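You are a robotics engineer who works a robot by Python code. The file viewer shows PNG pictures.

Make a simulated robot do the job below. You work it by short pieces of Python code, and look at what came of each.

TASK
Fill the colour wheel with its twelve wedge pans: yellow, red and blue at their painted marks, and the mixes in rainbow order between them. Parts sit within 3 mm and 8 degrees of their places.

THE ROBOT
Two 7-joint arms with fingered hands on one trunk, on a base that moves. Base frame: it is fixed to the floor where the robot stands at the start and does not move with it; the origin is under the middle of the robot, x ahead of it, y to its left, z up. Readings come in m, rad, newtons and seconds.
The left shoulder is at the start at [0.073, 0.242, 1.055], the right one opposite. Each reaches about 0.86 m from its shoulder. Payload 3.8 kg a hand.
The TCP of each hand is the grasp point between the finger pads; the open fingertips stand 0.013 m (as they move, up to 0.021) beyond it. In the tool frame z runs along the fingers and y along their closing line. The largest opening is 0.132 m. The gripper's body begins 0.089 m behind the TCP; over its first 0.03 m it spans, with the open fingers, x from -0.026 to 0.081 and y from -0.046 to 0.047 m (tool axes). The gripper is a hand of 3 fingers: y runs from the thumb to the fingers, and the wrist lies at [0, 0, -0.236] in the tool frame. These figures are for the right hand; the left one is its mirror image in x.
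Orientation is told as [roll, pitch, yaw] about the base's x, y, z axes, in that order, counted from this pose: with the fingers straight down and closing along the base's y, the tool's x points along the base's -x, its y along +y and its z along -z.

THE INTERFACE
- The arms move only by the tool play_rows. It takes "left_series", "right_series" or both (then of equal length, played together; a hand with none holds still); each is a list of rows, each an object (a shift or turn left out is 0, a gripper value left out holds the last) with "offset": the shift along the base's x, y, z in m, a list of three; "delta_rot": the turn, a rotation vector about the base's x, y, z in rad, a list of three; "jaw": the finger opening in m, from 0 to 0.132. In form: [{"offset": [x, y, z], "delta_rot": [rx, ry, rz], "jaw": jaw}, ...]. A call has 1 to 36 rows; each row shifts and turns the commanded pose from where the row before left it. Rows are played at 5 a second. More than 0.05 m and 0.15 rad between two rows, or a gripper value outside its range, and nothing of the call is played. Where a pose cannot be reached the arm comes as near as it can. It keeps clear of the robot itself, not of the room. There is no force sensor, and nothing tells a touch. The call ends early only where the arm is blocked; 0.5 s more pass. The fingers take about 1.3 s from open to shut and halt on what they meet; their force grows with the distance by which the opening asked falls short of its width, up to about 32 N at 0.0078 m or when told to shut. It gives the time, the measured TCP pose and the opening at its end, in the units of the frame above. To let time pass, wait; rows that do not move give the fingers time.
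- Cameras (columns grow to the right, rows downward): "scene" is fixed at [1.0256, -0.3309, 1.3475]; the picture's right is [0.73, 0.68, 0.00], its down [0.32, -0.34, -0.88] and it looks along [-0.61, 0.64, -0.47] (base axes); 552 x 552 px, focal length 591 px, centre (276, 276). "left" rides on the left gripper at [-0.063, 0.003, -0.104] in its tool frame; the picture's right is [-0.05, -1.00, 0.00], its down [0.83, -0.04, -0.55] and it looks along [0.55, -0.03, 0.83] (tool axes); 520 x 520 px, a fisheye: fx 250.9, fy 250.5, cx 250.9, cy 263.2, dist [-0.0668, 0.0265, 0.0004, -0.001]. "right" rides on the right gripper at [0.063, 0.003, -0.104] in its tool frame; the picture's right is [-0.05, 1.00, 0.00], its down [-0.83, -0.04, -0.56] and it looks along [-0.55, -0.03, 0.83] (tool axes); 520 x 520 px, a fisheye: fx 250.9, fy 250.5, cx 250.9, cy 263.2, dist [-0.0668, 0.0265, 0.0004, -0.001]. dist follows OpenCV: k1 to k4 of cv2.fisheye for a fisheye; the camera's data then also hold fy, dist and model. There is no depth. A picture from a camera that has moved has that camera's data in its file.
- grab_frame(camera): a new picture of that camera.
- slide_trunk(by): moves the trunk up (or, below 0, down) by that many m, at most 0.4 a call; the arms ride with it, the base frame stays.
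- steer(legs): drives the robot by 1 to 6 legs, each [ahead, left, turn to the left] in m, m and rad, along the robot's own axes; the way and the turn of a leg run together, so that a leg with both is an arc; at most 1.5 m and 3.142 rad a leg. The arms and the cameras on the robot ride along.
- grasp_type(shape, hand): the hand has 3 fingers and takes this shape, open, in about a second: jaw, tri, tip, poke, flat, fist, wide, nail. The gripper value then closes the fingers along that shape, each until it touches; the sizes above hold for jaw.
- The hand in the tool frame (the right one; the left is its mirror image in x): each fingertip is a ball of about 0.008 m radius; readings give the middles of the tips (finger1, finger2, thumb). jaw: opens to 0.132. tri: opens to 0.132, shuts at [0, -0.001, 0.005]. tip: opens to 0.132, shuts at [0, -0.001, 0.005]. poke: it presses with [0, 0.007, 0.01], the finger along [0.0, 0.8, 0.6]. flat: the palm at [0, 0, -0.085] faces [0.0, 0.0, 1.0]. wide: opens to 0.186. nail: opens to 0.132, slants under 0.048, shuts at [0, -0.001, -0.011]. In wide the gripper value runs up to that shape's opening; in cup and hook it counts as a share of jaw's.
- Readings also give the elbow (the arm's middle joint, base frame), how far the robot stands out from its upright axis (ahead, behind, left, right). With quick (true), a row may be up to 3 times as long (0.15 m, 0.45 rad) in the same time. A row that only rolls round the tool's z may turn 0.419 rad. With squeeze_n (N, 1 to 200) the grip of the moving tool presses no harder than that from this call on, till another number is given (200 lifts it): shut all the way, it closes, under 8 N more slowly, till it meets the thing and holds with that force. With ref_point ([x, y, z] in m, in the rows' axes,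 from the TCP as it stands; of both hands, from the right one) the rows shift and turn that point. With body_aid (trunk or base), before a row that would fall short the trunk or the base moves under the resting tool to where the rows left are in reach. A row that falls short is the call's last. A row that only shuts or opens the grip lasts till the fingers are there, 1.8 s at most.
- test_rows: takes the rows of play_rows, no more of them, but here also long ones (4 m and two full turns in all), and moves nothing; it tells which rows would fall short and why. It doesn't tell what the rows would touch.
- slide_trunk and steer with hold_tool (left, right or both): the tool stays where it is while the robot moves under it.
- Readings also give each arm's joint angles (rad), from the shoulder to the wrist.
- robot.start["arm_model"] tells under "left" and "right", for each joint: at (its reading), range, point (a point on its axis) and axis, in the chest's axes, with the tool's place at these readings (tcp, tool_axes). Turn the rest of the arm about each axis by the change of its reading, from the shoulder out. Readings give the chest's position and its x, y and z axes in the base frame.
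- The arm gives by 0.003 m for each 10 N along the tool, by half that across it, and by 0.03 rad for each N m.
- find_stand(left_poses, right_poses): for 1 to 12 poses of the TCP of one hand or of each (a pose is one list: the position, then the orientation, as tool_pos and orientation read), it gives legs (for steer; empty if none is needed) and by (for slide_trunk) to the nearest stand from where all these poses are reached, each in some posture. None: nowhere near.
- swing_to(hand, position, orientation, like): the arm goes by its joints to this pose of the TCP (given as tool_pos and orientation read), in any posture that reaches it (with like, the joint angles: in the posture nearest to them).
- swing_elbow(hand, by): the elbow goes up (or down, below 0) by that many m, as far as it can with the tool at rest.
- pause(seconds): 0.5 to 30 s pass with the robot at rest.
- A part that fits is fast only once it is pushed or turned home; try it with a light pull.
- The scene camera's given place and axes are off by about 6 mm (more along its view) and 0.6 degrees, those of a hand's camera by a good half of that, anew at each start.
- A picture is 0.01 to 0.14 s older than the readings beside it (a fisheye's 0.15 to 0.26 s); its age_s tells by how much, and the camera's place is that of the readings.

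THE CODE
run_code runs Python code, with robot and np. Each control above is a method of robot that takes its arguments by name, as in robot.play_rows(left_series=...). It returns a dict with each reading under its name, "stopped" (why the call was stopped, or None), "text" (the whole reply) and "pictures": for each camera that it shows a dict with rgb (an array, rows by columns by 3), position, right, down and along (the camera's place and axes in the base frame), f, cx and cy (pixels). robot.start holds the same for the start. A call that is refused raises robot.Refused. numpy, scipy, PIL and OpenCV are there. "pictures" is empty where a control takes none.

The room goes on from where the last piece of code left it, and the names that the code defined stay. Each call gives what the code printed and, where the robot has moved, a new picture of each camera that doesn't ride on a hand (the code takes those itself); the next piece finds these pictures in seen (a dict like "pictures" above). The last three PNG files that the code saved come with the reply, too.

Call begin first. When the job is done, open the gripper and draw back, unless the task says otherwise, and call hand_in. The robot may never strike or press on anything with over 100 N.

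Request:
begin()

```text
The code runs in /workdir/runs/start0.
time_s: 0.0
left_tool_pos: [0.2925, 0.3278, 1.0883]
left_orientation: [-0.001, 0.0, 0.001]
left_grip_width: 0.1316
left_shape: jaw
left_fingertips: [[-0.0124, 0.0739, 0.0047], [0.0123, 0.0738, 0.0047], [0.0005, -0.0745, 0.0038]]
left_joint angles: [0.616, 1.934, 0.693, 2.11, -0.803, 2.011, -0.576]
left_elbow: [0.1312, 0.5361, 1.1766]
right_tool_pos: [0.3041, 0.0095, 1.0674]
right_orientation: [0.0, 0.001, -0.002]
right_grip_width: 0.1322
right_shape: jaw
right_fingertips: [[0.0122, 0.0733, 0.0051], [-0.0114, 0.0744, 0.0054], [-0.0004, -0.0746, 0.004]]
right_joint angles: [2.304, 0.654, -0.86, 1.967, 2.086, -1.908, 0.417]
right_elbow: [0.3911, -0.2547, 1.1923]
trunk travel left (down, up): [-0.368, 0.114]
robot x, y, heading: [0.0003, 0.0007, 0.0]
stands out: [0.466, 0.28, 0.606, 0.325]
chest position: [0.0432, 0.0009, 1.0665]
chest axes: [[0.8871, 0.0, -0.4617], [0.0, 1.0, 0.0], [0.4617, 0.0, 0.8871]]
at 0 s; pictures: scene
```

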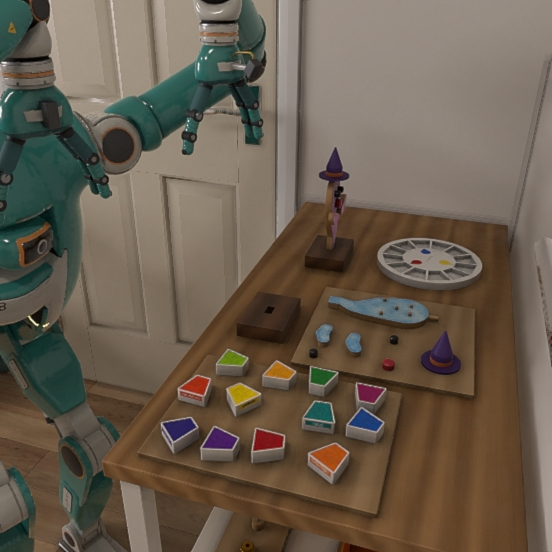

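```python
from PIL import Image
import cv2, json
print(robot.start.keys())
print(robot.start['arm_model'])
P={}
for c in ['scene','left','right']:
    r=robot.grab_frame(camera=c)
    p=r['pictures'][c]; P[c]=p
    print(c,{k:v for k,v in p.items() if k!='rgb'})
    Image.fromarray(p['rgb']).resize((1104,1104) if c=='scene' else (1040,1040),Image.LANCZOS).save(f'{c}.png')
print(r['text'])
```

```text
dict_keys(['stopped', 'text', 'time_s', 'left_tool_pos', 'left_orientation', 'left_grip_width', 'left_shape', 'left_fingertips', 'left_joint angles', 'left_elbow', 'right_tool_pos', 'right_orientation', 'right_grip_width', 'right_shape', 'right_fingertips', 'right_joint angles', 'right_elbow', 'trunk travel left (down, up)', 'robot x, y, heading', 'stands out', 'chest position', 'chest axes', 'pictures', 'arm_model'])
{'left': {'at': [0.61645, 1.93313, 0.69307, 2.10975, -0.8032, 2.00992, -0.57578], 'range': [[-1.15192, 2.96706], [-0.40143, 2.56563], [-2.56563, 2.56563], [0.03491, 2.51327], [-2.86234, 2.86234], [-2.00713, 2.00713], [-3.00197, 3.00197]], 'point': [[0.02, 0.1739, 0.0], [0.0318, 0.2418, 0.0036], [0.0283, 0.3326, 0.0368], [0.0279, 0.5348, 0.1413], [0.0538, 0.4814, 0.2214], [0.1026, 0.3278, 0.3438], [0.128, 0.3278, 0.295]], 'axis': [[0.0, -0.9553, -0.2955], [0.816, -0.1708, 0.5523], [0.036, -0.9385, -0.3435], [0.9652, 0.1218, -0.2316], [-0.2409, 0.759, -0.6049], [0.7437, 0.5448, 0.3874], [-0.462, 0.0, 0.8869]], 'slides': [False, False, False, False, False, False, False], 'tcp': [0.2117, 0.3278, 0.1342], 'tool_axes': [[-0.8869, -0.0003, -0.462], [-0.0003, 1.0, -0.0001], [0.462, 0.0, -0.8869]]}, 'right': {'at': [2.30331, 0.6545, -0.85975, 1.96768, 2.08584, -1.90764, 0.41783], 'range': [[-1.15192, 2.96706], [-0.40143, 2.56563], [-2.56563, 2.56563], [0.03491, 2.51327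], [-2.86234, 2.86234], [-2.00713, 2.00713], [-3.00197, 3.00197]], 'point': [[0.02, -0.1739, 0.0], [0.0352, -0.2329, 0.0325], [0.1026, -0.247, 0.1004], [0.2528, -0.2542, 0.2712], [0.2223, -0.166, 0.3064], [0.1228, 0.0086, 0.3302], [0.1481, 0.0087, 0.2814]], 'axis': [[0.0, -0.9553, 0.2955], [0.6688, -0.2197, -0.7102], [0.6972, -0.1463, 0.7018], [-0.6752, -0.463, 0.5743], [-0.4917, 0.8628, 0.1175], [0.8111, 0.4048, 0.4222], [0.4615, 0.0007, -0.8871]], 'slides': [False, False, False, False, False, False, False], 'tcp': [0.2318, 0.0088, 0.1205], 'tool_axes': [[-0.8871, 0.0011, -0.4615], [0.0007, 1.0, 0.0011], [0.4615, 0.0007, -0.8871]]}}
scene {'position': array([ 1.0256, -0.3309,  1.3475]), 'right': array([0.7288, 0.6847, 0.    ]), 'down': array([ 0.3201, -0.3407, -0.884 ]), 'along': array([-0.6053,  0.6443, -0.4675]), 'f': 590.6, 'cx': 276.0, 'cy': 276.0, 'age_s': 0.104}
left {'position': array([0.3559, 0.3306, 1.1915]), 'right': array([ 5.390e-02, -9.985e-01,  3.000e-04]), 'down': array([-0.8307, -0.0447,  0.5549]), 'along': array([-0.554 , -0.0302, -0.8319]), 'f': 250.9, 'cx': 250.9, 'cy': 263.2, 'fy': 250.5, 'dist': array([-0.0668,  0.0265,  0.0004, -0.001 ]), 'model': 'fisheye', 'age_s': 0.214}
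right {'position': array([0.2408, 0.0123, 1.1713]), 'right': array([0.0537, 0.9986, 0.0016]), 'down': array([ 0.8315, -0.0457,  0.5538]), 'along': array([ 0.5531, -0.0284, -0.8326]), 'f': 250.9, 'cx': 250.9, 'cy': 263.2, 'fy': 250.5, 'dist': array([-0.0668,  0.0265,  0.0004, -0.001 ]), 'model': 'fisheye', 'age_s': 0.198}
taken
at 0 s; pictures: scene.png, left.png, right.png
```

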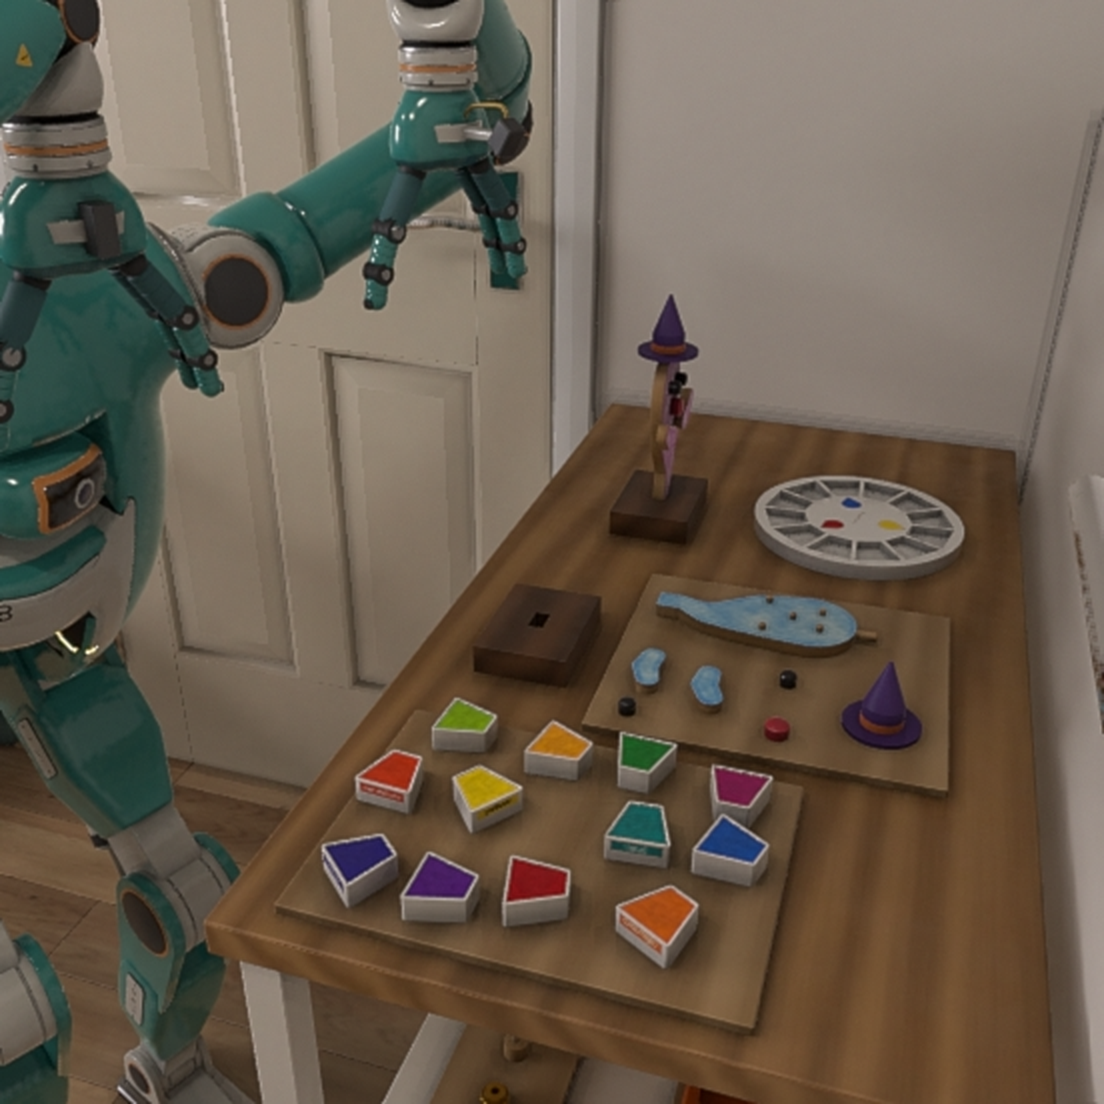

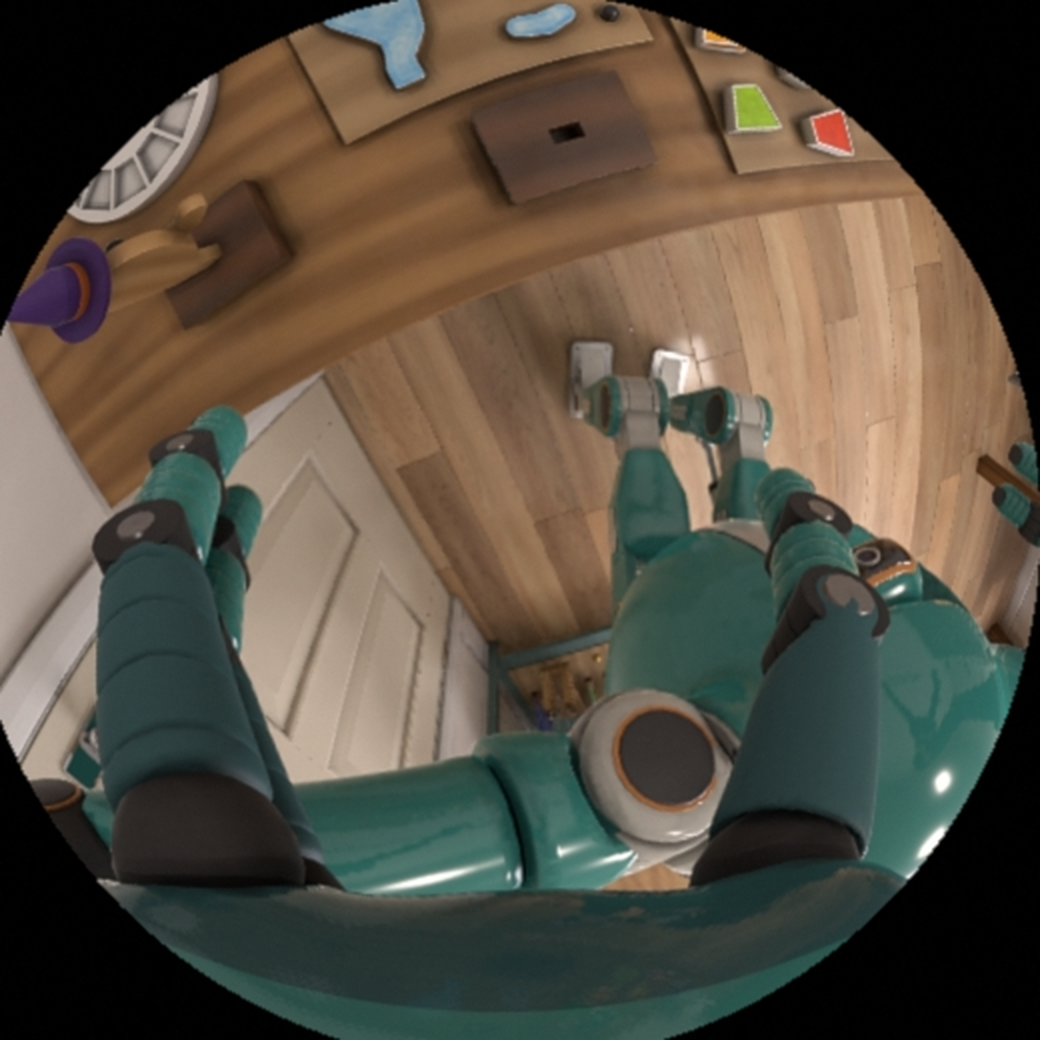

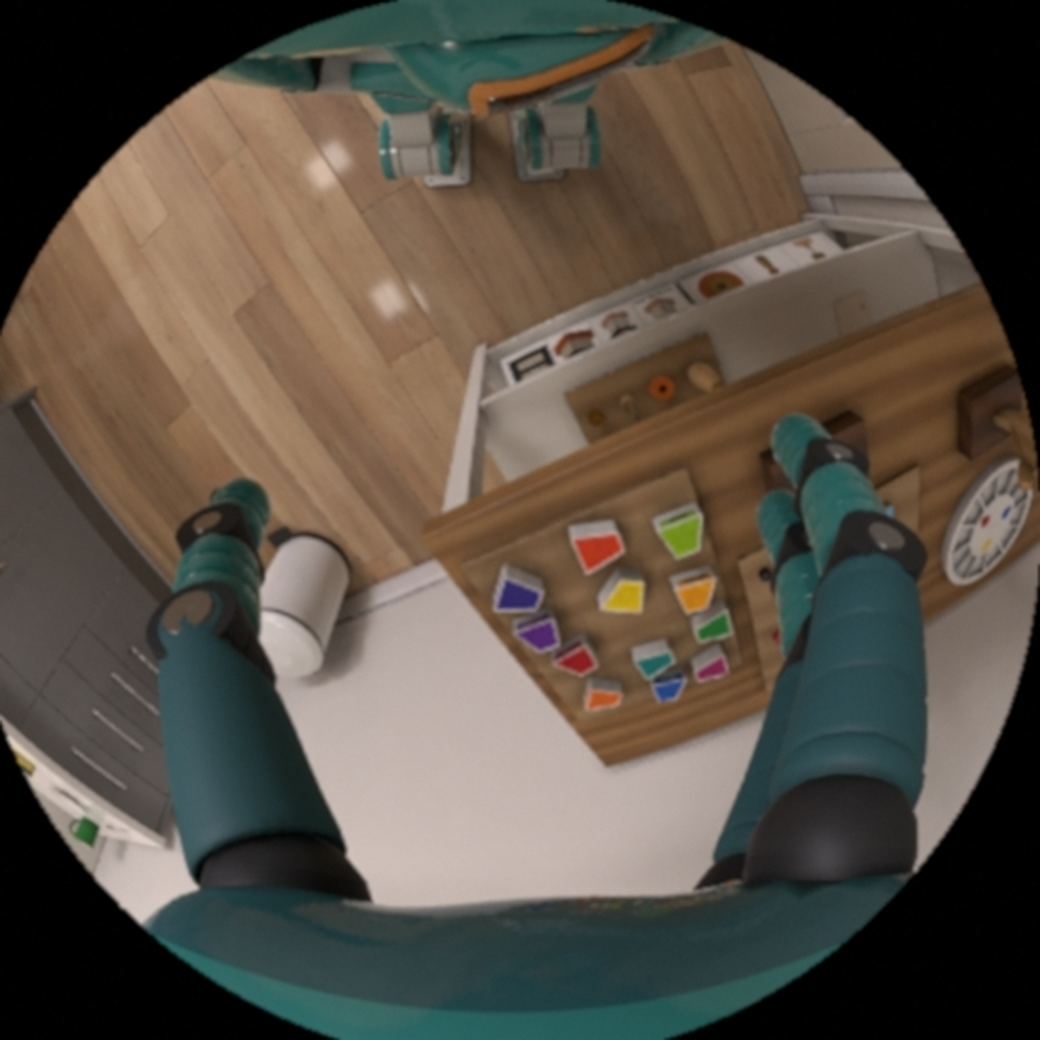

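```python
from scipy.spatial.transform import Rotation as Rot
from scipy.optimize import least_squares
from PIL import ImageDraw
np.set_printoptions(precision=4,suppress=True,linewidth=160)
def camR(p):
    M=np.stack([p['right'],p['down'],p['along']],1).astype(float)
    U,_,Vt=np.linalg.svd(M); return U@Vt
def ray_c(p,uv):
    uv=np.atleast_2d(np.array(uv,float))
    x=(uv[:,0]-p['cx'])/p['f']; y=(uv[:,1]-p['cy'])/p.get('fy',p['f'])
    if p.get('model')=='fisheye':
        td=np.hypot(x,y); t=td.copy(); k=p['dist']
        for _ in range(12):
            f=t*(1+k[0]*t**2+k[1]*t**4+k[2]*t**6+k[3]*t**8)-td
            t-=f/(1+3*k[0]*t**2+5*k[1]*t**4+7*k[2]*t**6+9*k[3]*t**8)
        s=np.sin(t)/np.maximum(td,1e-12)
        d=np.stack([x*s,y*s,np.cos(t)],1)
    else:
        d=np.stack([x,y,np.ones_like(x)],1); d/=np.linalg.norm(d,axis=1,keepdims=True)
    return d
def ray(p,uv): return ray_c(p,uv)@camR(p).T
def proj(p,X):
    X=np.array(X,float); sh=X.shape[:-1]
    c=(X.reshape(-1,3)-p['position'])@camR(p)
    if p.get('model')=='fisheye':
        r=np.hypot(c[:,0],c[:,1]); t=np.arctan2(r,c[:,2]); k=p['dist']
        td=t*(1+k[0]*t**2+k[1]*t**4+k[2]*t**6+k[3]*t**8); s=td/np.maximum(r,1e-12)
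        x=c[:,0]*s;y=c[:,1]*s
    else: x=c[:,0]/c[:,2];y=c[:,1]/c[:,2]
    return np.stack([x*p['f']+p['cx'],y*p.get('fy',p['f'])+p['cy']],1).reshape(sh+(2,))
def onz(p,uv,z):
    d=ray(p,uv); t=(z-p['position'][2])/d[:,2]
    return p['position']+d*t[:,None]
def tri(obs):
    A=np.zeros((3,3));b=np.zeros(3)
    for p,uv in obs:
        d=ray(p,uv)[0]; M=np.eye(3)-np.outer(d,d); A+=M;b+=M@p['position']
    X=np.linalg.solve(A,b)
    return X,[np.round(proj(p,X)-np.array(uv),1) for p,uv in obs]
h=lambda u,v:(u/2-0.25,v/2-0.25)
print('tablecorner',tri([(P['scene'],h(207,921)),(P['right'],h(423,527))]))
print('yg',tri([(P['scene'],h(464,718)),(P['right'],h(682,535)),(P['left'],h(752,108))]))
print('ro',tri([(P['scene'],h(391,769)),(P['right'],h(597,552)),(P['left'],h(830,133))]))
print('or',tri([(P['scene'],h(657,911)),(P['right'],h(603,700))]))
print('board',tri([(P['scene'],h(420,711)),(P['right'],h(686,470)),(P['left'],h(737,172))]))
print('red mark',tri([(P['scene'],h(832,524)),(P['right'],h(985,520))]))
print('hat',tri([(P['scene'],h(671,294)),(P['left'],h(8,320))]))
print('hole',tri([(P['scene'],h(540,620)),(P['left'],h(567,132))]))
```

```text
tablecorner (array([ 0.4885, -0.0757,  0.791 ]), [array([ 2. , -0.7]), array([-1.3, -0.4])])
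yg (array([0.4903, 0.1526, 0.8306]), [array([ 4.5, -1.3]), array([-2.5,  3. ]), array([-0.4,  5.2])])
ro (array([0.4994, 0.0763, 0.8311]), [array([ 5.6, -1. ]), array([-2.3,  1.2]), array([0.6, 3.8])])
or (array([0.7121, 0.0998, 0.8284]), [array([ 3., -3.]), array([-1.8, -1. ])])
board (array([0.436 , 0.1538, 0.8103]), [array([ 3.5, -1.6]), array([-3.2,  2.7]), array([-1.1,  4.1])])
red mark (array([0.4975, 0.6481, 0.8172]), [array([ 0.9, -2.4]), array([-1.4, -0.9])])
hat (array([0.3556, 0.5471, 1.0438]), [array([ 0.6, -0.8]), array([ 1.8, -0. ])])
hole (array([0.4386, 0.287 , 0.8332]), [array([ 3.4, -0.4]), array([2.8, 2.8])])
at 0 s; pictures: none, as the robot has not moved
```

```python
S=P['scene']
for n,uv,z in [('t1',(207,921),.797),('t2',(611,405),.797),('t3',(1016,452),.797),('t4',(1055,1090),.797),('wheel',(860,519),.815),('wl',(755,519),.815),('wr',(964,525),.815),('wall',(604,300),.9)]:
    print(n,onz(S,h(*uv),z))
pans0={'yg':(464,718),'yo':(559,742),'g':(646,752),'rv':(742,784),'ro':(391,769),'y':(487,787),'bg':(638,821),'b':(730,840),'bv':(359,857),'v':(440,879),'r':(536,882),'o':(657,911)}
for n,uv in pans0.items(): print(n,onz(S,h(*uv),.828))
def ortho(p,x0,x1,y0,y1,z,res=0.001):
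    # picture: up = +x, left = +y
    xs=np.arange(x1,x0,-res); ys=np.arange(y1,y0,-res)
    X,Y=np.meshgrid(xs,ys,indexing='ij')
    W=np.stack([X,Y,np.full_like(X,z)],-1)
    uv=proj(p,W).astype(np.float32)
    return cv2.remap(p['rgb'],uv[...,0],uv[...,1],cv2.INTER_CUBIC)
Image.fromarray(ortho(S,0.0,1.0,-0.2,1.1,.82,0.0012)).save('o.png')
Image.fromarray(S['rgb'][225:300,365:495]).resize((1300,750),Image.BICUBIC).save('w.png')
Image.fromarray(S['rgb'][335:495,150:400]).resize((1250,800),Image.BICUBIC).save('p.png')
```

```text
t1 [[ 0.4934 -0.0808  0.797 ]]
t2 [[0.0865 0.7802 0.797 ]]
t3 [[0.5393 0.991  0.797 ]]
t4 [[0.9309 0.1631 0.797 ]]
wheel [[0.5145 0.6707 0.815 ]]
wl [[0.4365 0.5975 0.815 ]]
wr [[0.598  0.7305 0.815 ]]
wall [[-0.0058  0.8693  0.9   ]]
yg [[0.4853 0.1481 0.828 ]]
yo [[0.5567 0.175  0.828 ]]
g [[0.6099 0.2089 0.828 ]]
rv [[0.6805 0.2264 0.828 ]]
ro [[0.4923 0.072  0.828 ]]
y [[0.5553 0.1043 0.828 ]]
bg [[0.6527 0.1482 0.828 ]]
b [[0.7076 0.1746 0.828 ]]
bv [[0.5459 0.001  0.828 ]]
v [[0.5978 0.023  0.828 ]]
r [[0.6428 0.0617 0.828 ]]
o [[0.7124 0.0938 0.828 ]]
at 0 s; pictures: o.png, w.png, p.png
```

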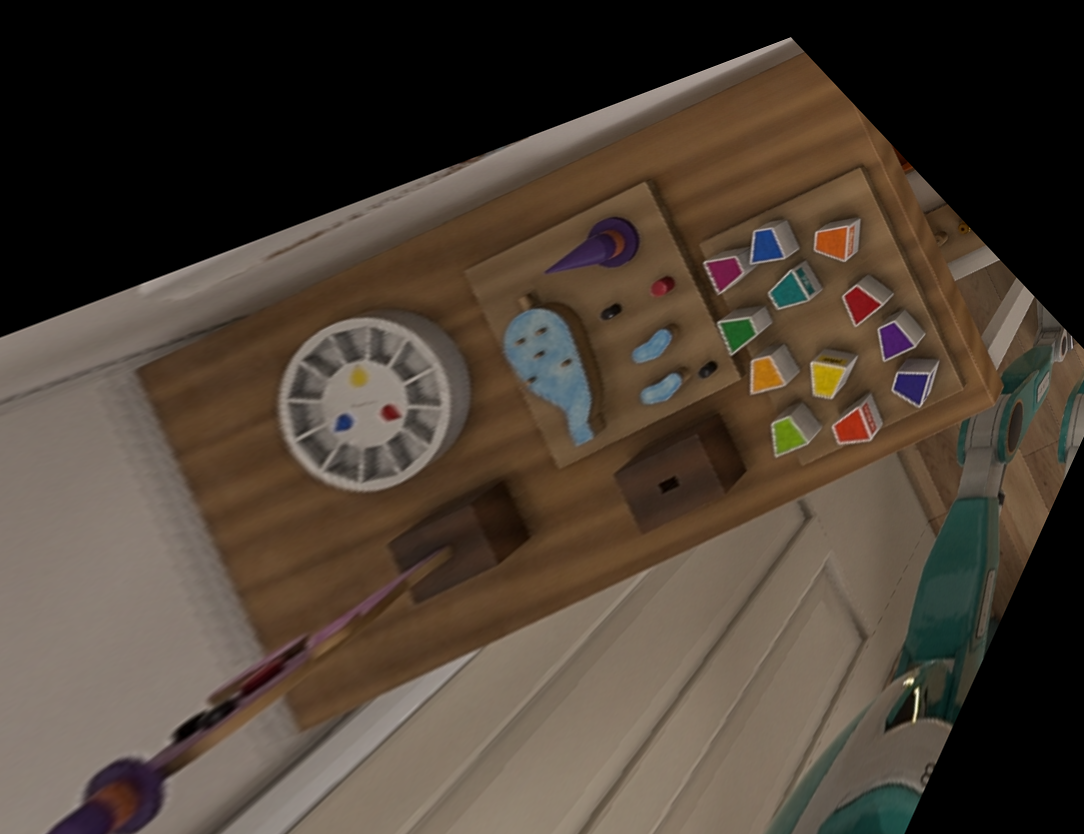

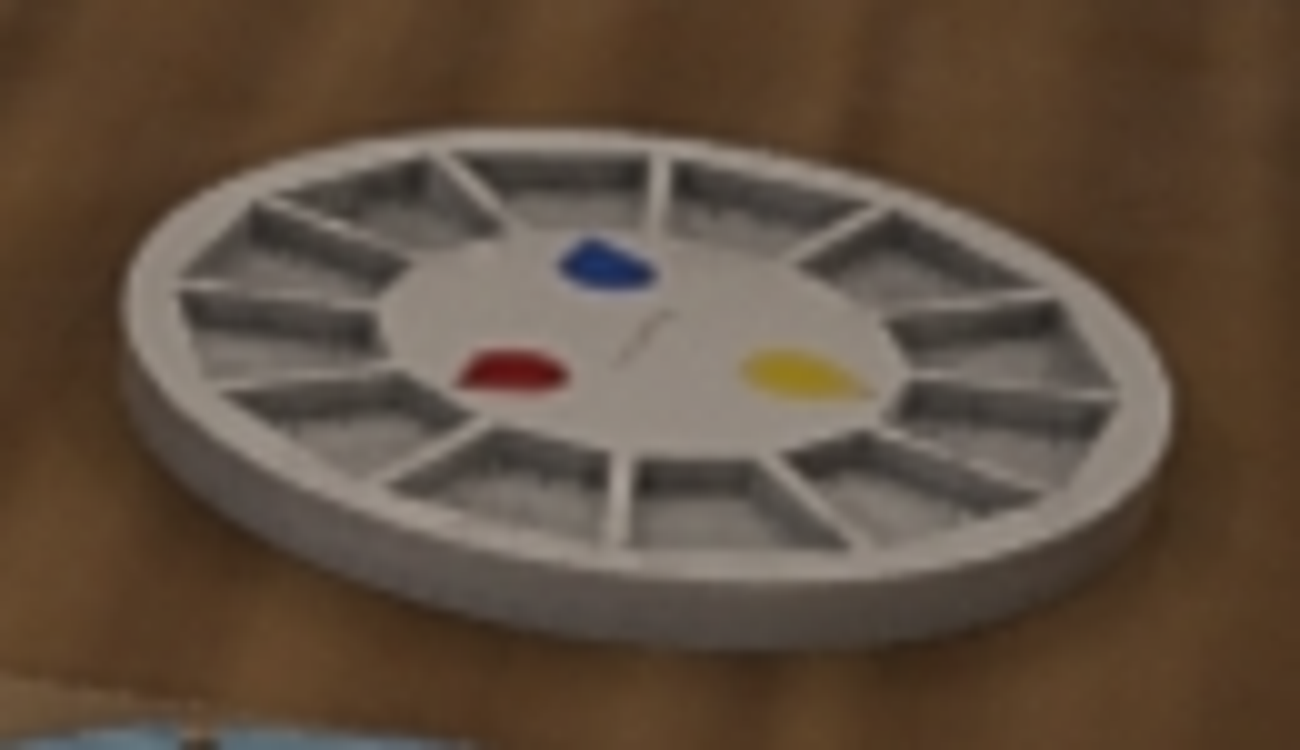

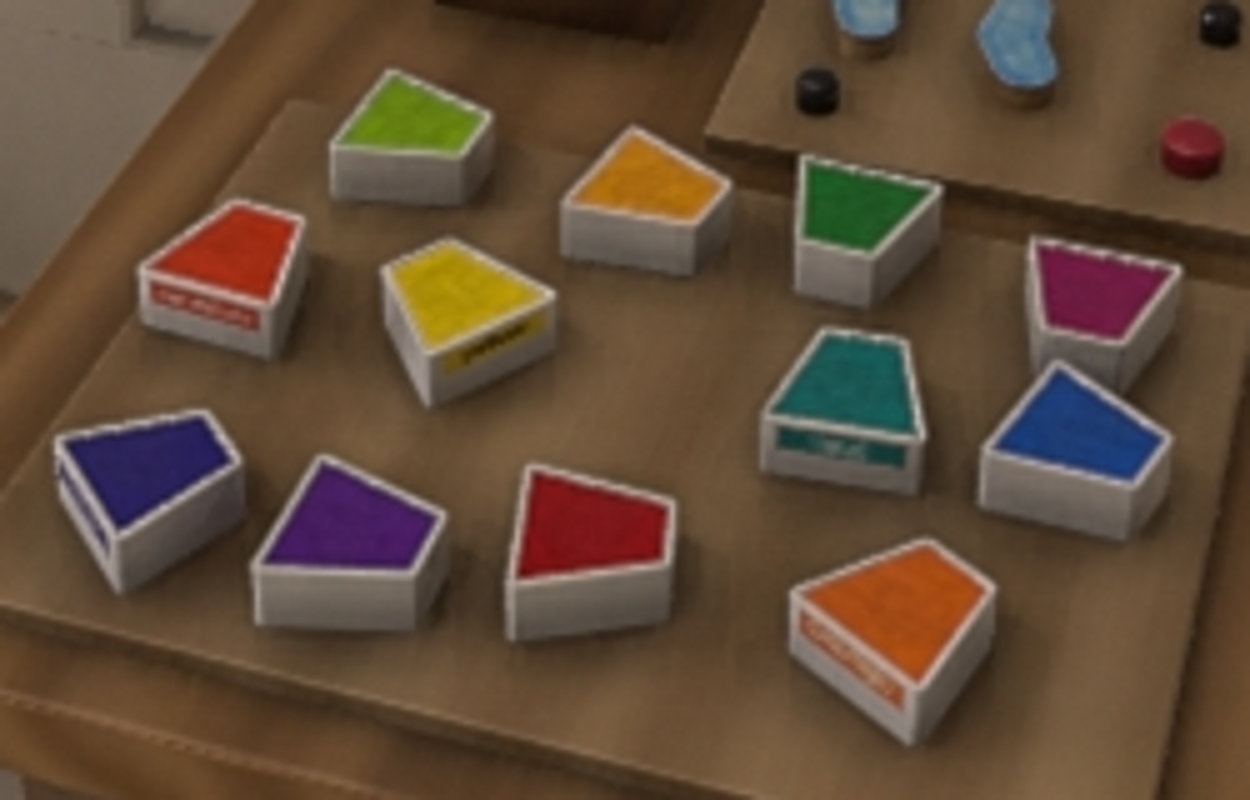

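```python
import time
def ony(p,uv,y):
    d=ray(p,uv)[0]; return p['position']+d*(y-p['position'][1])/d[1]
print('bellycam',ony(S,h(85,492),0),ony(S,h(70,650),0),'knee',ony(S,h(240,900),0.1),ony(S,h(70,990),-0.1))
print(tri([(S,h(85,492)),(P['left'],h(868,555))]))
print('knee',tri([(P['right'],h(562,168)),(P['left'],h(640,380))]))
print('toe',tri([(P['right'],h(541,180)),(P['left'],h(592,343))]))
nT=np.array([0.904,0.427]); tT=np.array([-0.427,0.904])
poses=[[0.5145+.07*np.cos(a),0.6707+.07*np.sin(a),0.83,0,0,a+np.pi/2] for a in np.radians([0,60,120,180,240,300])]+[[0.7124,0.0938,.83,0,0,0],[0.546,0,.83,0,0,0],[0.485,.148,.83,0,0,0]]
for kw in ['left_poses','right_poses']:
    r=robot.find_stand(**{kw:poses}); print(r['text'])
```

```text
bellycam [0.2548 0.     0.9899] [0.1635 0.     0.816 ] knee [0.1898 0.1    0.4836] [ 0.2658 -0.1     0.5776]
(array([0.1816, 0.0335, 0.9522]), [array([1.7, 1.8]), array([0.9, 2.1])])
knee (array([0.1393, 0.1004, 0.4368]), [array([-0.7,  2.5]), array([-0.9,  2.3])])
toe (array([0.1063, 0.1045, 0.0174]), [array([-0.4,  1.4]), array([-0.6,  1.4])])
legs: [[0.075, 0.15, 0.0], [0.0, 0.0, -0.524]]
by: 0.0
legs: [[0.0, 0.225, 0.0], [0.0, 0.0, 1.571]]
by: 0.0
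at 0 s; pictures: scene
```

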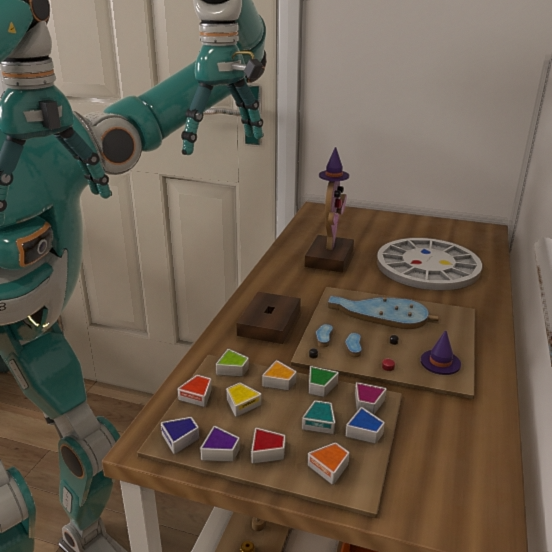

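```python
r=robot.slide_trunk(by=0.1); print(r['text'])
```

```text
time_s: 1.8
left_tool_pos: [0.2939, 0.3278, 1.1857]
left_orientation: [-0.001, 0.0, 0.003]
left_grip_width: 0.1316
left_shape: jaw
left_fingertips: [[-0.0124, 0.0739, 0.0047], [0.0123, 0.0738, 0.0047], [0.0005, -0.0745, 0.0038]]
left_joint angles: [0.333, 2.222, 0.354, 2.014, -0.777, 1.669, -0.908]
left_elbow: [0.0483, 0.4919, 1.3724]
right_tool_pos: [0.3061, 0.0083, 1.1649]
right_orientation: [0.001, 0.004, -0.005]
right_grip_width: 0.1322
right_shape: jaw
right_fingertips: [[0.0122, 0.0733, 0.0051], [-0.0114, 0.0744, 0.0054], [-0.0004, -0.0746, 0.004]]
right_joint angles: [1.948, 0.59, -0.845, 1.862, 1.974, -1.941, 0.258]
right_elbow: [0.3475, -0.2627, 1.2801]
trunk travel left (down, up): [-0.468, 0.014]
robot x, y, heading: [0.0004, 0.0007, 0.0]
stands out: [0.417, 0.28, 0.572, 0.328]
chest position: [-0.0034, 0.0008, 1.1723]
chest axes: [[0.9815, -0.0001, -0.1915], [0.0001, 1.0, -0.0001], [0.1915, 0.0001, 0.9815]]
at 2 s; pictures: scene
```

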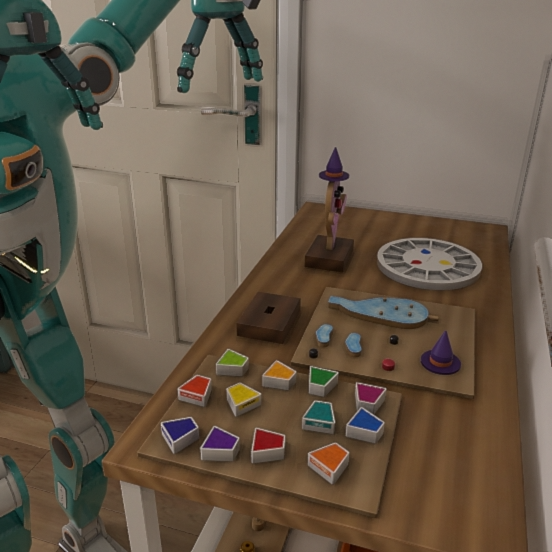

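```python
AM=robot.start['arm_model']
def fk(hand,q):
    m=AM[hand]; R=np.eye(3); t=np.zeros(3); pts=[]
    for i in range(7):
        p0=np.array(m['point'][i]); a=np.array(m['axis'][i]); a=a/np.linalg.norm(a)
        pts.append(R@p0+t)
        Ri=Rot.from_rotvec(a*(q[i]-m['at'][i])).as_matrix()
        t=t+R@(p0-Ri@p0); R=R@Ri
    T=np.array(m['tool_axes']).T
    return R@np.array(m['tcp'])+t,R@T,np.array(pts)
R0=np.diag([-1.,1,-1])
def Rof(o): return Rot.from_euler('xyz',o).as_matrix()@R0
def chest(r): return np.array(r['chest position']),np.array(r['chest axes']).T
c,Rc=chest(r); p_,R_,pts=fk('left',r['left_joint angles'])
print(c+Rc@p_,r['left_tool_pos'],Rc@R_,c+Rc@pts[3],r['left_elbow'])
rg=np.array(AM['left']['range'])
def ik(pos,yaw,c,Rc,q0,elb=None,hand='left'):
    Rt=Rof([0,0,yaw])
    def f(q):
        p_,R_,pts=fk(hand,q)
        e=list((c+Rc@p_-pos)*100)+list(Rot.from_matrix(Rc@R_@Rt.T).as_rotvec()*30)
        e+=list(0.03*(q-q0))
        if elb is not None: e.append(((c+Rc@pts[3])[2]-elb)*5)
        return e
    s=least_squares(f,np.clip(q0,rg[:,0]+1e-3,rg[:,1]-1e-3),bounds=(rg[:,0],rg[:,1]))
    p_,R_,pts=fk(hand,s.x)
    return s.x,np.linalg.norm(c+Rc@p_-pos),c+pts@Rc.T
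def segd(a,b,p):
    t=np.clip((p-a)@(b-a)/((b-a)@(b-a)),0,1); return np.linalg.norm(a+t*(b-a)-p)
HAT=np.array([0.3556,0.5471,1.044])
for (n,t,hd) in [(0.17,-0.06,-15),(0.17,-0.04,-5)]:
    b=n*nT+t*tT; Rz=Rot.from_euler('z',hd,degrees=True).as_matrix()
    c2=np.r_[b,0]+Rz@c; Rc2=Rz@Rc
    print('stand',b,hd)
    for pos in [(0.5145+.07*np.cos(a),0.6707+.07*np.sin(a),.83) for a in np.radians([60,150,240,330])]+[(0.7124,0.0938,.83),(0.546,0,.83),(0.485,.148,.83)]:
      for eo in [1.15,1.3]:
        q,e,pts=ik(np.array(pos),0,c2,Rc2,np.array([1.0,1.3,0,1.,-.8,1.2,0]),eo)
        print(np.round(pos,2),np.round(q,2),round(e,4),'elb',np.round(pts[3],2),'hat',round(min(segd(pts[1],pts[3],HAT),segd(pts[3],pts[5],HAT)),3))
```

```text
[0.2943 0.3288 1.1864] [0.2939, 0.3278, 1.1857] [[-1.     -0.0024 -0.0013]
 [-0.0024  1.     -0.0005]
 [ 0.0013 -0.0004 -1.    ]] [0.0496 0.4929 1.3728] [0.0483, 0.4919, 1.3724]
stand [0.1793 0.0184] -15
[0.55 0.73 0.83] [-0.39  1.48  0.22  0.98 -1.4   1.27 -2.07] 0.0 elb [0.31 0.57 1.15] hat 0.104
[0.55 0.73 0.83] [ 1.43  1.79 -2.57  0.99 -0.27  0.87 -2.51] 0.0002 elb [0.41 0.53 1.24] hat 0.177
[0.45 0.71 0.83] [ 2.29  2.57 -2.47  1.35 -1.58  1.24 -2.05] 0.0 elb [0.22 0.55 1.16] hat 0.109
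[0.45 0.71 0.83] [ 0.11  2.06 -1.37  1.43 -0.14  0.62 -2.64] 0.0 elb [0.36 0.53 1.29] hat 0.155
[0.48 0.61 0.83] [ 2.2   2.57 -2.46  1.74 -1.67  1.21 -1.68] 0.0001 elb [0.21 0.55 1.18] hat 0.078
[0.48 0.61 0.83] [ 1.09  2.18 -1.97  1.79 -1.05  0.61 -1.83] 0.0 elb [0.31 0.54 1.3 ] hat 0.123
[0.58 0.64 0.83] [-0.48  1.44  0.37  1.39 -1.56  1.28 -1.7 ] 0.0 elb [0.3  0.57 1.15] hat 0.094
[0.58 0.64 0.83] [-0.91  2.21 -0.25  1.36 -0.14  0.65 -2.34] 0.0 elb [0.43 0.49 1.29] hat 0.198
[0.71 0.09 0.83] [ 1.42  0.99 -1.4   1.62 -1.66  1.3  -0.37] 0.0 elb [0.58 0.35 1.15] hat 0.289
[0.71 0.09 0.83] [ 2.1   0.74 -2.5   1.6  -0.87  0.61 -0.63] 0.0 elb [0.58 0.23 1.3 ] hat 0.354
[0.55 0.   0.83] [ 1.52  0.8  -1.53  2.04 -1.79  1.31  0.28] 0.0 elb [0.6  0.28 1.15] hat 0.321
[0.55 0.   0.83] [ 2.11  0.61 -2.22  2.03 -1.49  0.66  0.34] 0.0 elb [0.58 0.18 1.3 ] hat 0.355
[0.48 0.15 0.83] [ 1.25  1.24 -1.46  2.5  -1.99  1.33  0.28] 0.0 elb [0.54 0.43 1.15] hat 0.231
[0.48 0.15 0.83] [ 2.06  1.   -2.41  2.48 -2.08  0.72  0.63] 0.0 elb [0.57 0.31 1.3 ] hat 0.341
stand [0.1708 0.0364] -5
[0.55 0.73 0.83] [ 0.32  1.55 -0.46  0.99 -1.4   1.27 -1.99] 0.0 elb [0.3  0.59 1.15] hat 0.114
[0.55 0.73 0.83] [ 1.63  1.58 -2.57  1.   -0.45  0.88 -2.32] 0.0002 elb [0.38 0.55 1.23] hat 0.169
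[0.45 0.71 0.83] [ 1.88  1.99 -2.57  1.43 -1.04  0.83 -2.02] 0.0001 elb [0.26 0.58 1.26] hat 0.149
[0.45 0.71 0.83] [-0.85  2.2  -0.28  1.39 -0.19  0.63 -2.47] 0.0 elb [0.33 0.55 1.29] hat 0.154
[0.48 0.61 0.83] [ 2.05  2.04 -2.57  1.75 -1.41  0.88 -1.55] 0.0002 elb [0.25 0.58 1.25] hat 0.11
[0.48 0.61 0.83] [-0.34  2.09 -0.41  1.74 -0.96  0.62 -1.71] 0.0 elb [0.3  0.56 1.3 ] hat 0.123
[0.58 0.64 0.83] [ 0.24  1.55 -0.32  1.36 -1.54  1.28 -1.62] 0.0 elb [0.29 0.59 1.15] hat 0.101
[0.58 0.64 0.83] [ 1.87  1.64 -2.57  1.37 -0.87  0.78 -1.85] 0.0 elb [0.37 0.55 1.26] hat 0.173
[0.71 0.09 0.83] [ 1.56  0.68 -1.49  1.32 -1.58  1.29 -0.51] 0.0 elb [0.55 0.33 1.15] hat 0.277
[0.71 0.09 0.83] [ 2.12  0.38 -2.57  1.31 -0.44  0.68 -0.94] 0.0001 elb [0.54 0.21 1.28] hat 0.341
[0.55 0.   0.83] [ 1.61  0.55 -1.54  1.81 -1.72  1.3   0.13] 0.0 elb [0.55 0.29 1.15] hat 0.298
[0.55 0.   0.83] [ 2.17  0.36 -2.2   1.8  -1.2   0.64  0.04] 0.0 elb [0.53 0.19 1.3 ] hat 0.343
[0.48 0.15 0.83] [ 1.43  1.   -1.53  2.31 -1.9   1.32  0.18] 0.0 elb [0.51 0.43 1.15] hat 0.208
[0.48 0.15 0.83] [ 2.08  0.79 -2.27  2.3  -1.82  0.7   0.39] 0.0 elb [0.53 0.33 1.3 ] hat 0.319
at 2 s; pictures: none, as the robot has not moved
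```

```python
ST={'r':r}
def state():
    r=robot.grab_frame(camera='left')
    return r
def cur(hand='left'):
    r=ST['r']; return np.array(r[hand+'_tool_pos']),Rof(r[hand+'_orientation'])
def mkrows(dp,rv,step=0.03,astep=0.12,nmin=1,jaw=None):
    dp=np.array(dp,float); rv=np.array(rv,float)
    n=int(max(nmin,np.ceil(np.linalg.norm(dp)/step),np.ceil(np.linalg.norm(rv)/astep)))
    rows=[{'offset':(dp/n).tolist(),'delta_rot':(rv/n).tolist()} for _ in range(n)]
    if jaw is not None:
        for w in rows: w['jaw']=float(jaw)
    return rows
def play(rows,hand='left',**kw):
    for i in range(0,len(rows),36):
        r=robot.play_rows(**{hand+'_series':rows[i:i+36]},**kw); ST['r']=r
        if r['stopped']: print('STOPPED',r['stopped']); break
    return r
def brief(hand='left'):
    r=ST['r']; print('t',r['time_s'],'pos',r[hand+'_tool_pos'],'ori',r[hand+'_orientation'],'w',r[hand+'_grip_width'],'q',r[hand+'_joint angles'],'elb',r[hand+'_elbow'],'chest',r['chest position'])
rows=mkrows([-0.08,-0.42,-0.1],[0,0,0])
print(robot.test_rows(right_series=rows)['text'])
r=play(rows,'right'); print(r['text'])
```

```text
every row is in reach
right fingertips at the last pose, as now bent (base frame): [[0.213, -0.337, 1.061], [0.237, -0.337, 1.061], [0.225, -0.486, 1.062]]
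time_s: 5.3
left_tool_pos: [0.293, 0.3276, 1.1879]
left_orientation: [-0.001, 0.0, 0.003]
left_grip_width: 0.1316
left_shape: jaw
left_fingertips: [[-0.0124, 0.0739, 0.0047], [0.0123, 0.0738, 0.0047], [0.0005, -0.0745, 0.0038]]
left_joint angles: [0.326, 2.227, 0.356, 2.011, -0.775, 1.667, -0.913]
left_elbow: [0.047, 0.4917, 1.3741]
right_tool_pos: [0.2242, -0.4122, 1.0657]
right_orientation: [0.003, 0.0, -0.001]
right_grip_width: 0.1322
right_shape: jaw
right_fingertips: [[0.0122, 0.0733, 0.0051], [-0.0114, 0.0744, 0.0054], [-0.0004, -0.0746, 0.004]]
right_joint angles: [1.456, 2.328, -1.115, 2.395, 2.065, -1.471, -1.124]
right_elbow: [-0.0547, -0.5175, 1.3171]
right joints allow a turn about the tool's z of: [4.363, -1.92]
trunk travel left (down, up): [-0.468, 0.014]
robot x, y, heading: [0.0003, 0.0007, 0.0]
stands out: [0.38, 0.28, 0.571, 0.595]
chest position: [-0.0053, -0.0, 1.172]
chest axes: [[0.9823, 0.0001, -0.1871], [0.0, 1.0, 0.0001], [0.1871, -0.0001, 0.9823]]
at 5 s; pictures: scene
```

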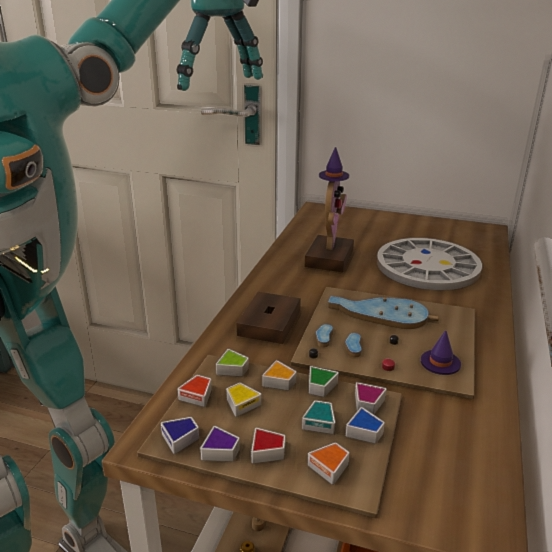

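```python
r=robot.steer(legs=[[0.18,0.045,-0.09]]); ST['r']=r; print(r['text'])
def snap(c='left'):
    r=robot.grab_frame(camera=c); p=r['pictures'][c]; p=dict(p); p['r']=ST['r']; return p
def show(p,name='l.png',s=2): Image.fromarray(p['rgb']).resize((p['rgb'].shape[1]*s,p['rgb'].shape[0]*s),Image.LANCZOS).save(name)
p=snap(); show(p)
```

```text
time_s: 11.2
left_tool_pos: [0.4731, 0.3388, 1.1886]
left_orientation: [0.0, 0.001, -0.074]
left_grip_width: 0.1316
left_shape: jaw
left_fingertips: [[-0.0124, 0.0739, 0.0047], [0.0123, 0.0738, 0.0047], [0.0005, -0.0745, 0.0038]]
left_joint angles: [0.326, 2.227, 0.356, 2.011, -0.775, 1.669, -0.913]
left_elbow: [0.2392, 0.5156, 1.3743]
right_tool_pos: [0.3495, -0.3933, 1.0641]
right_orientation: [-0.001, -0.001, -0.077]
right_grip_width: 0.1322
right_shape: jaw
right_fingertips: [[0.0122, 0.0733, 0.0051], [-0.0114, 0.0744, 0.0054], [-0.0004, -0.0746, 0.004]]
right_joint angles: [1.456, 2.328, -1.112, 2.395, 2.065, -1.475, -1.121]
right_elbow: [0.0633, -0.4787, 1.3125]
trunk travel left (down, up): [-0.468, 0.014]
robot x, y, heading: [0.1547, 0.0302, -0.075]
stands out: [0.38, 0.28, 0.571, 0.595]
chest position: [0.151, 0.0334, 1.173]
chest axes: [[0.9796, -0.0728, -0.1872], [0.0741, 0.9973, 0.0], [0.1867, -0.0139, 0.9823]]
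stopped in leg 1: the robot was blocked (the scanner: something stands in the base's way); the commanded pose is now the measured one
at 11 s; pictures: scene, l.png
```

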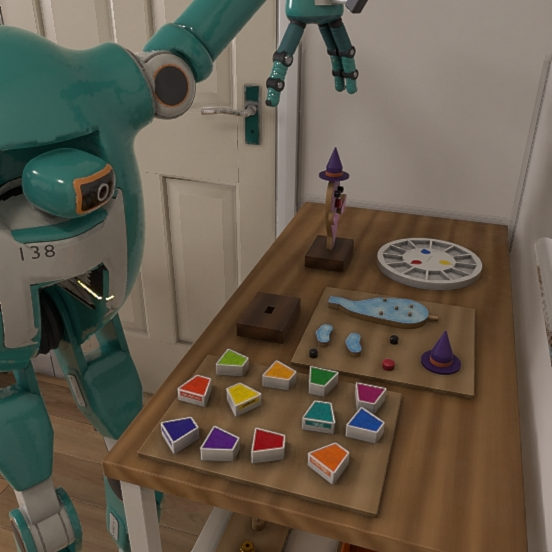

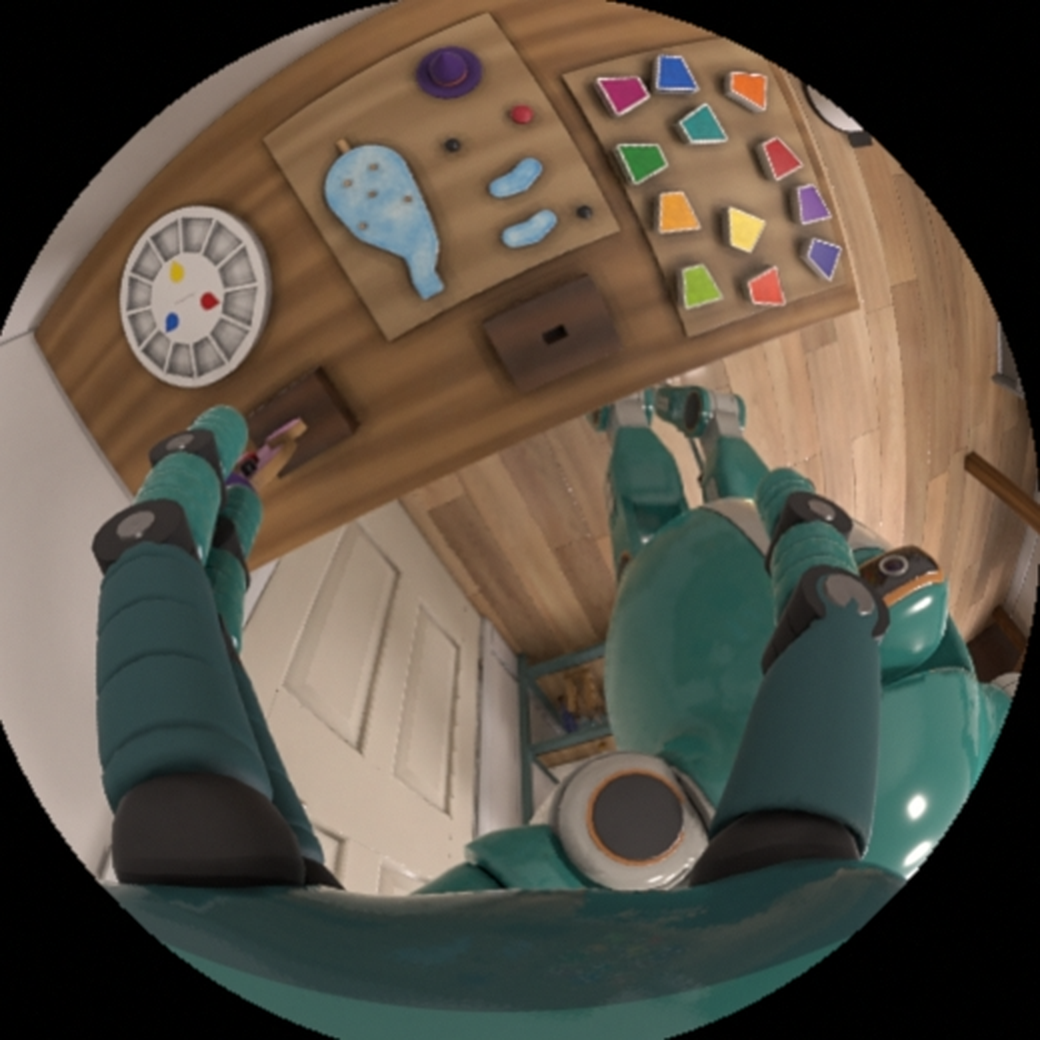

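```python
V=[p]
print(tri([(S,h(860,519)),(p,h(185,298))]),'hat',tri([(S,h(671,294)),(P['left'],h(8,320))]))
r=robot.find_stand(left_poses=poses); print(r['text'])
p0,_=cur()
for a in [30,60,90]:
    tgt=np.array([0.5145+.085*np.cos(np.radians(a)),0.6707+.085*np.sin(np.radians(a)),0.825])
    mid=np.array([0.6,0.45,0.95])
    print(robot.test_rows(left_series=[{'offset':(mid-p0).tolist()},{'offset':(tgt-mid).tolist()}])['text'])
```

```text
(array([0.52  , 0.6722, 0.8185]), [array([ 3., -1.]), array([2.1, 1.3])]) hat (array([0.3556, 0.5471, 1.0438]), [array([ 0.6, -0.8]), array([ 1.8, -0. ])])
legs: []
by: -0.1
left hand would fall short: row 2 (row 2: joint 1, 2 at its end (1 is at the shoulder); short by 0.083 m and 0.0 rad; another posture of the arm reaches the last pose; with body_aid the robot looks for a place from which the rows are in reach)
left fingertips at the last pose, as now bent (base frame): [[0.605, 0.786, 0.819], [0.581, 0.787, 0.819], [0.582, 0.638, 0.82]]
left hand would fall short: row 2 (row 2: joint 1 at its end (1 is at the shoulder); short by 0.092 m and 0.0 rad; another posture of the arm reaches the last pose; with body_aid the robot looks for a place from which the rows are in reach)
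left fingertips at the last pose, as now bent (base frame): [[0.574, 0.817, 0.819], [0.55, 0.819, 0.819], [0.551, 0.669, 0.82]]
left hand would fall short: row 2 (row 2: joint 1 at its end (1 is at the shoulder); short by 0.079 m and 0.0 rad; another posture of the arm reaches the last pose; with body_aid the robot looks for a place from which the rows are in reach)
left fingertips at the last pose, as now bent (base frame): [[0.532, 0.828, 0.819], [0.508, 0.83, 0.819], [0.509, 0.681, 0.82]]
at 11 s; pictures: scene
```

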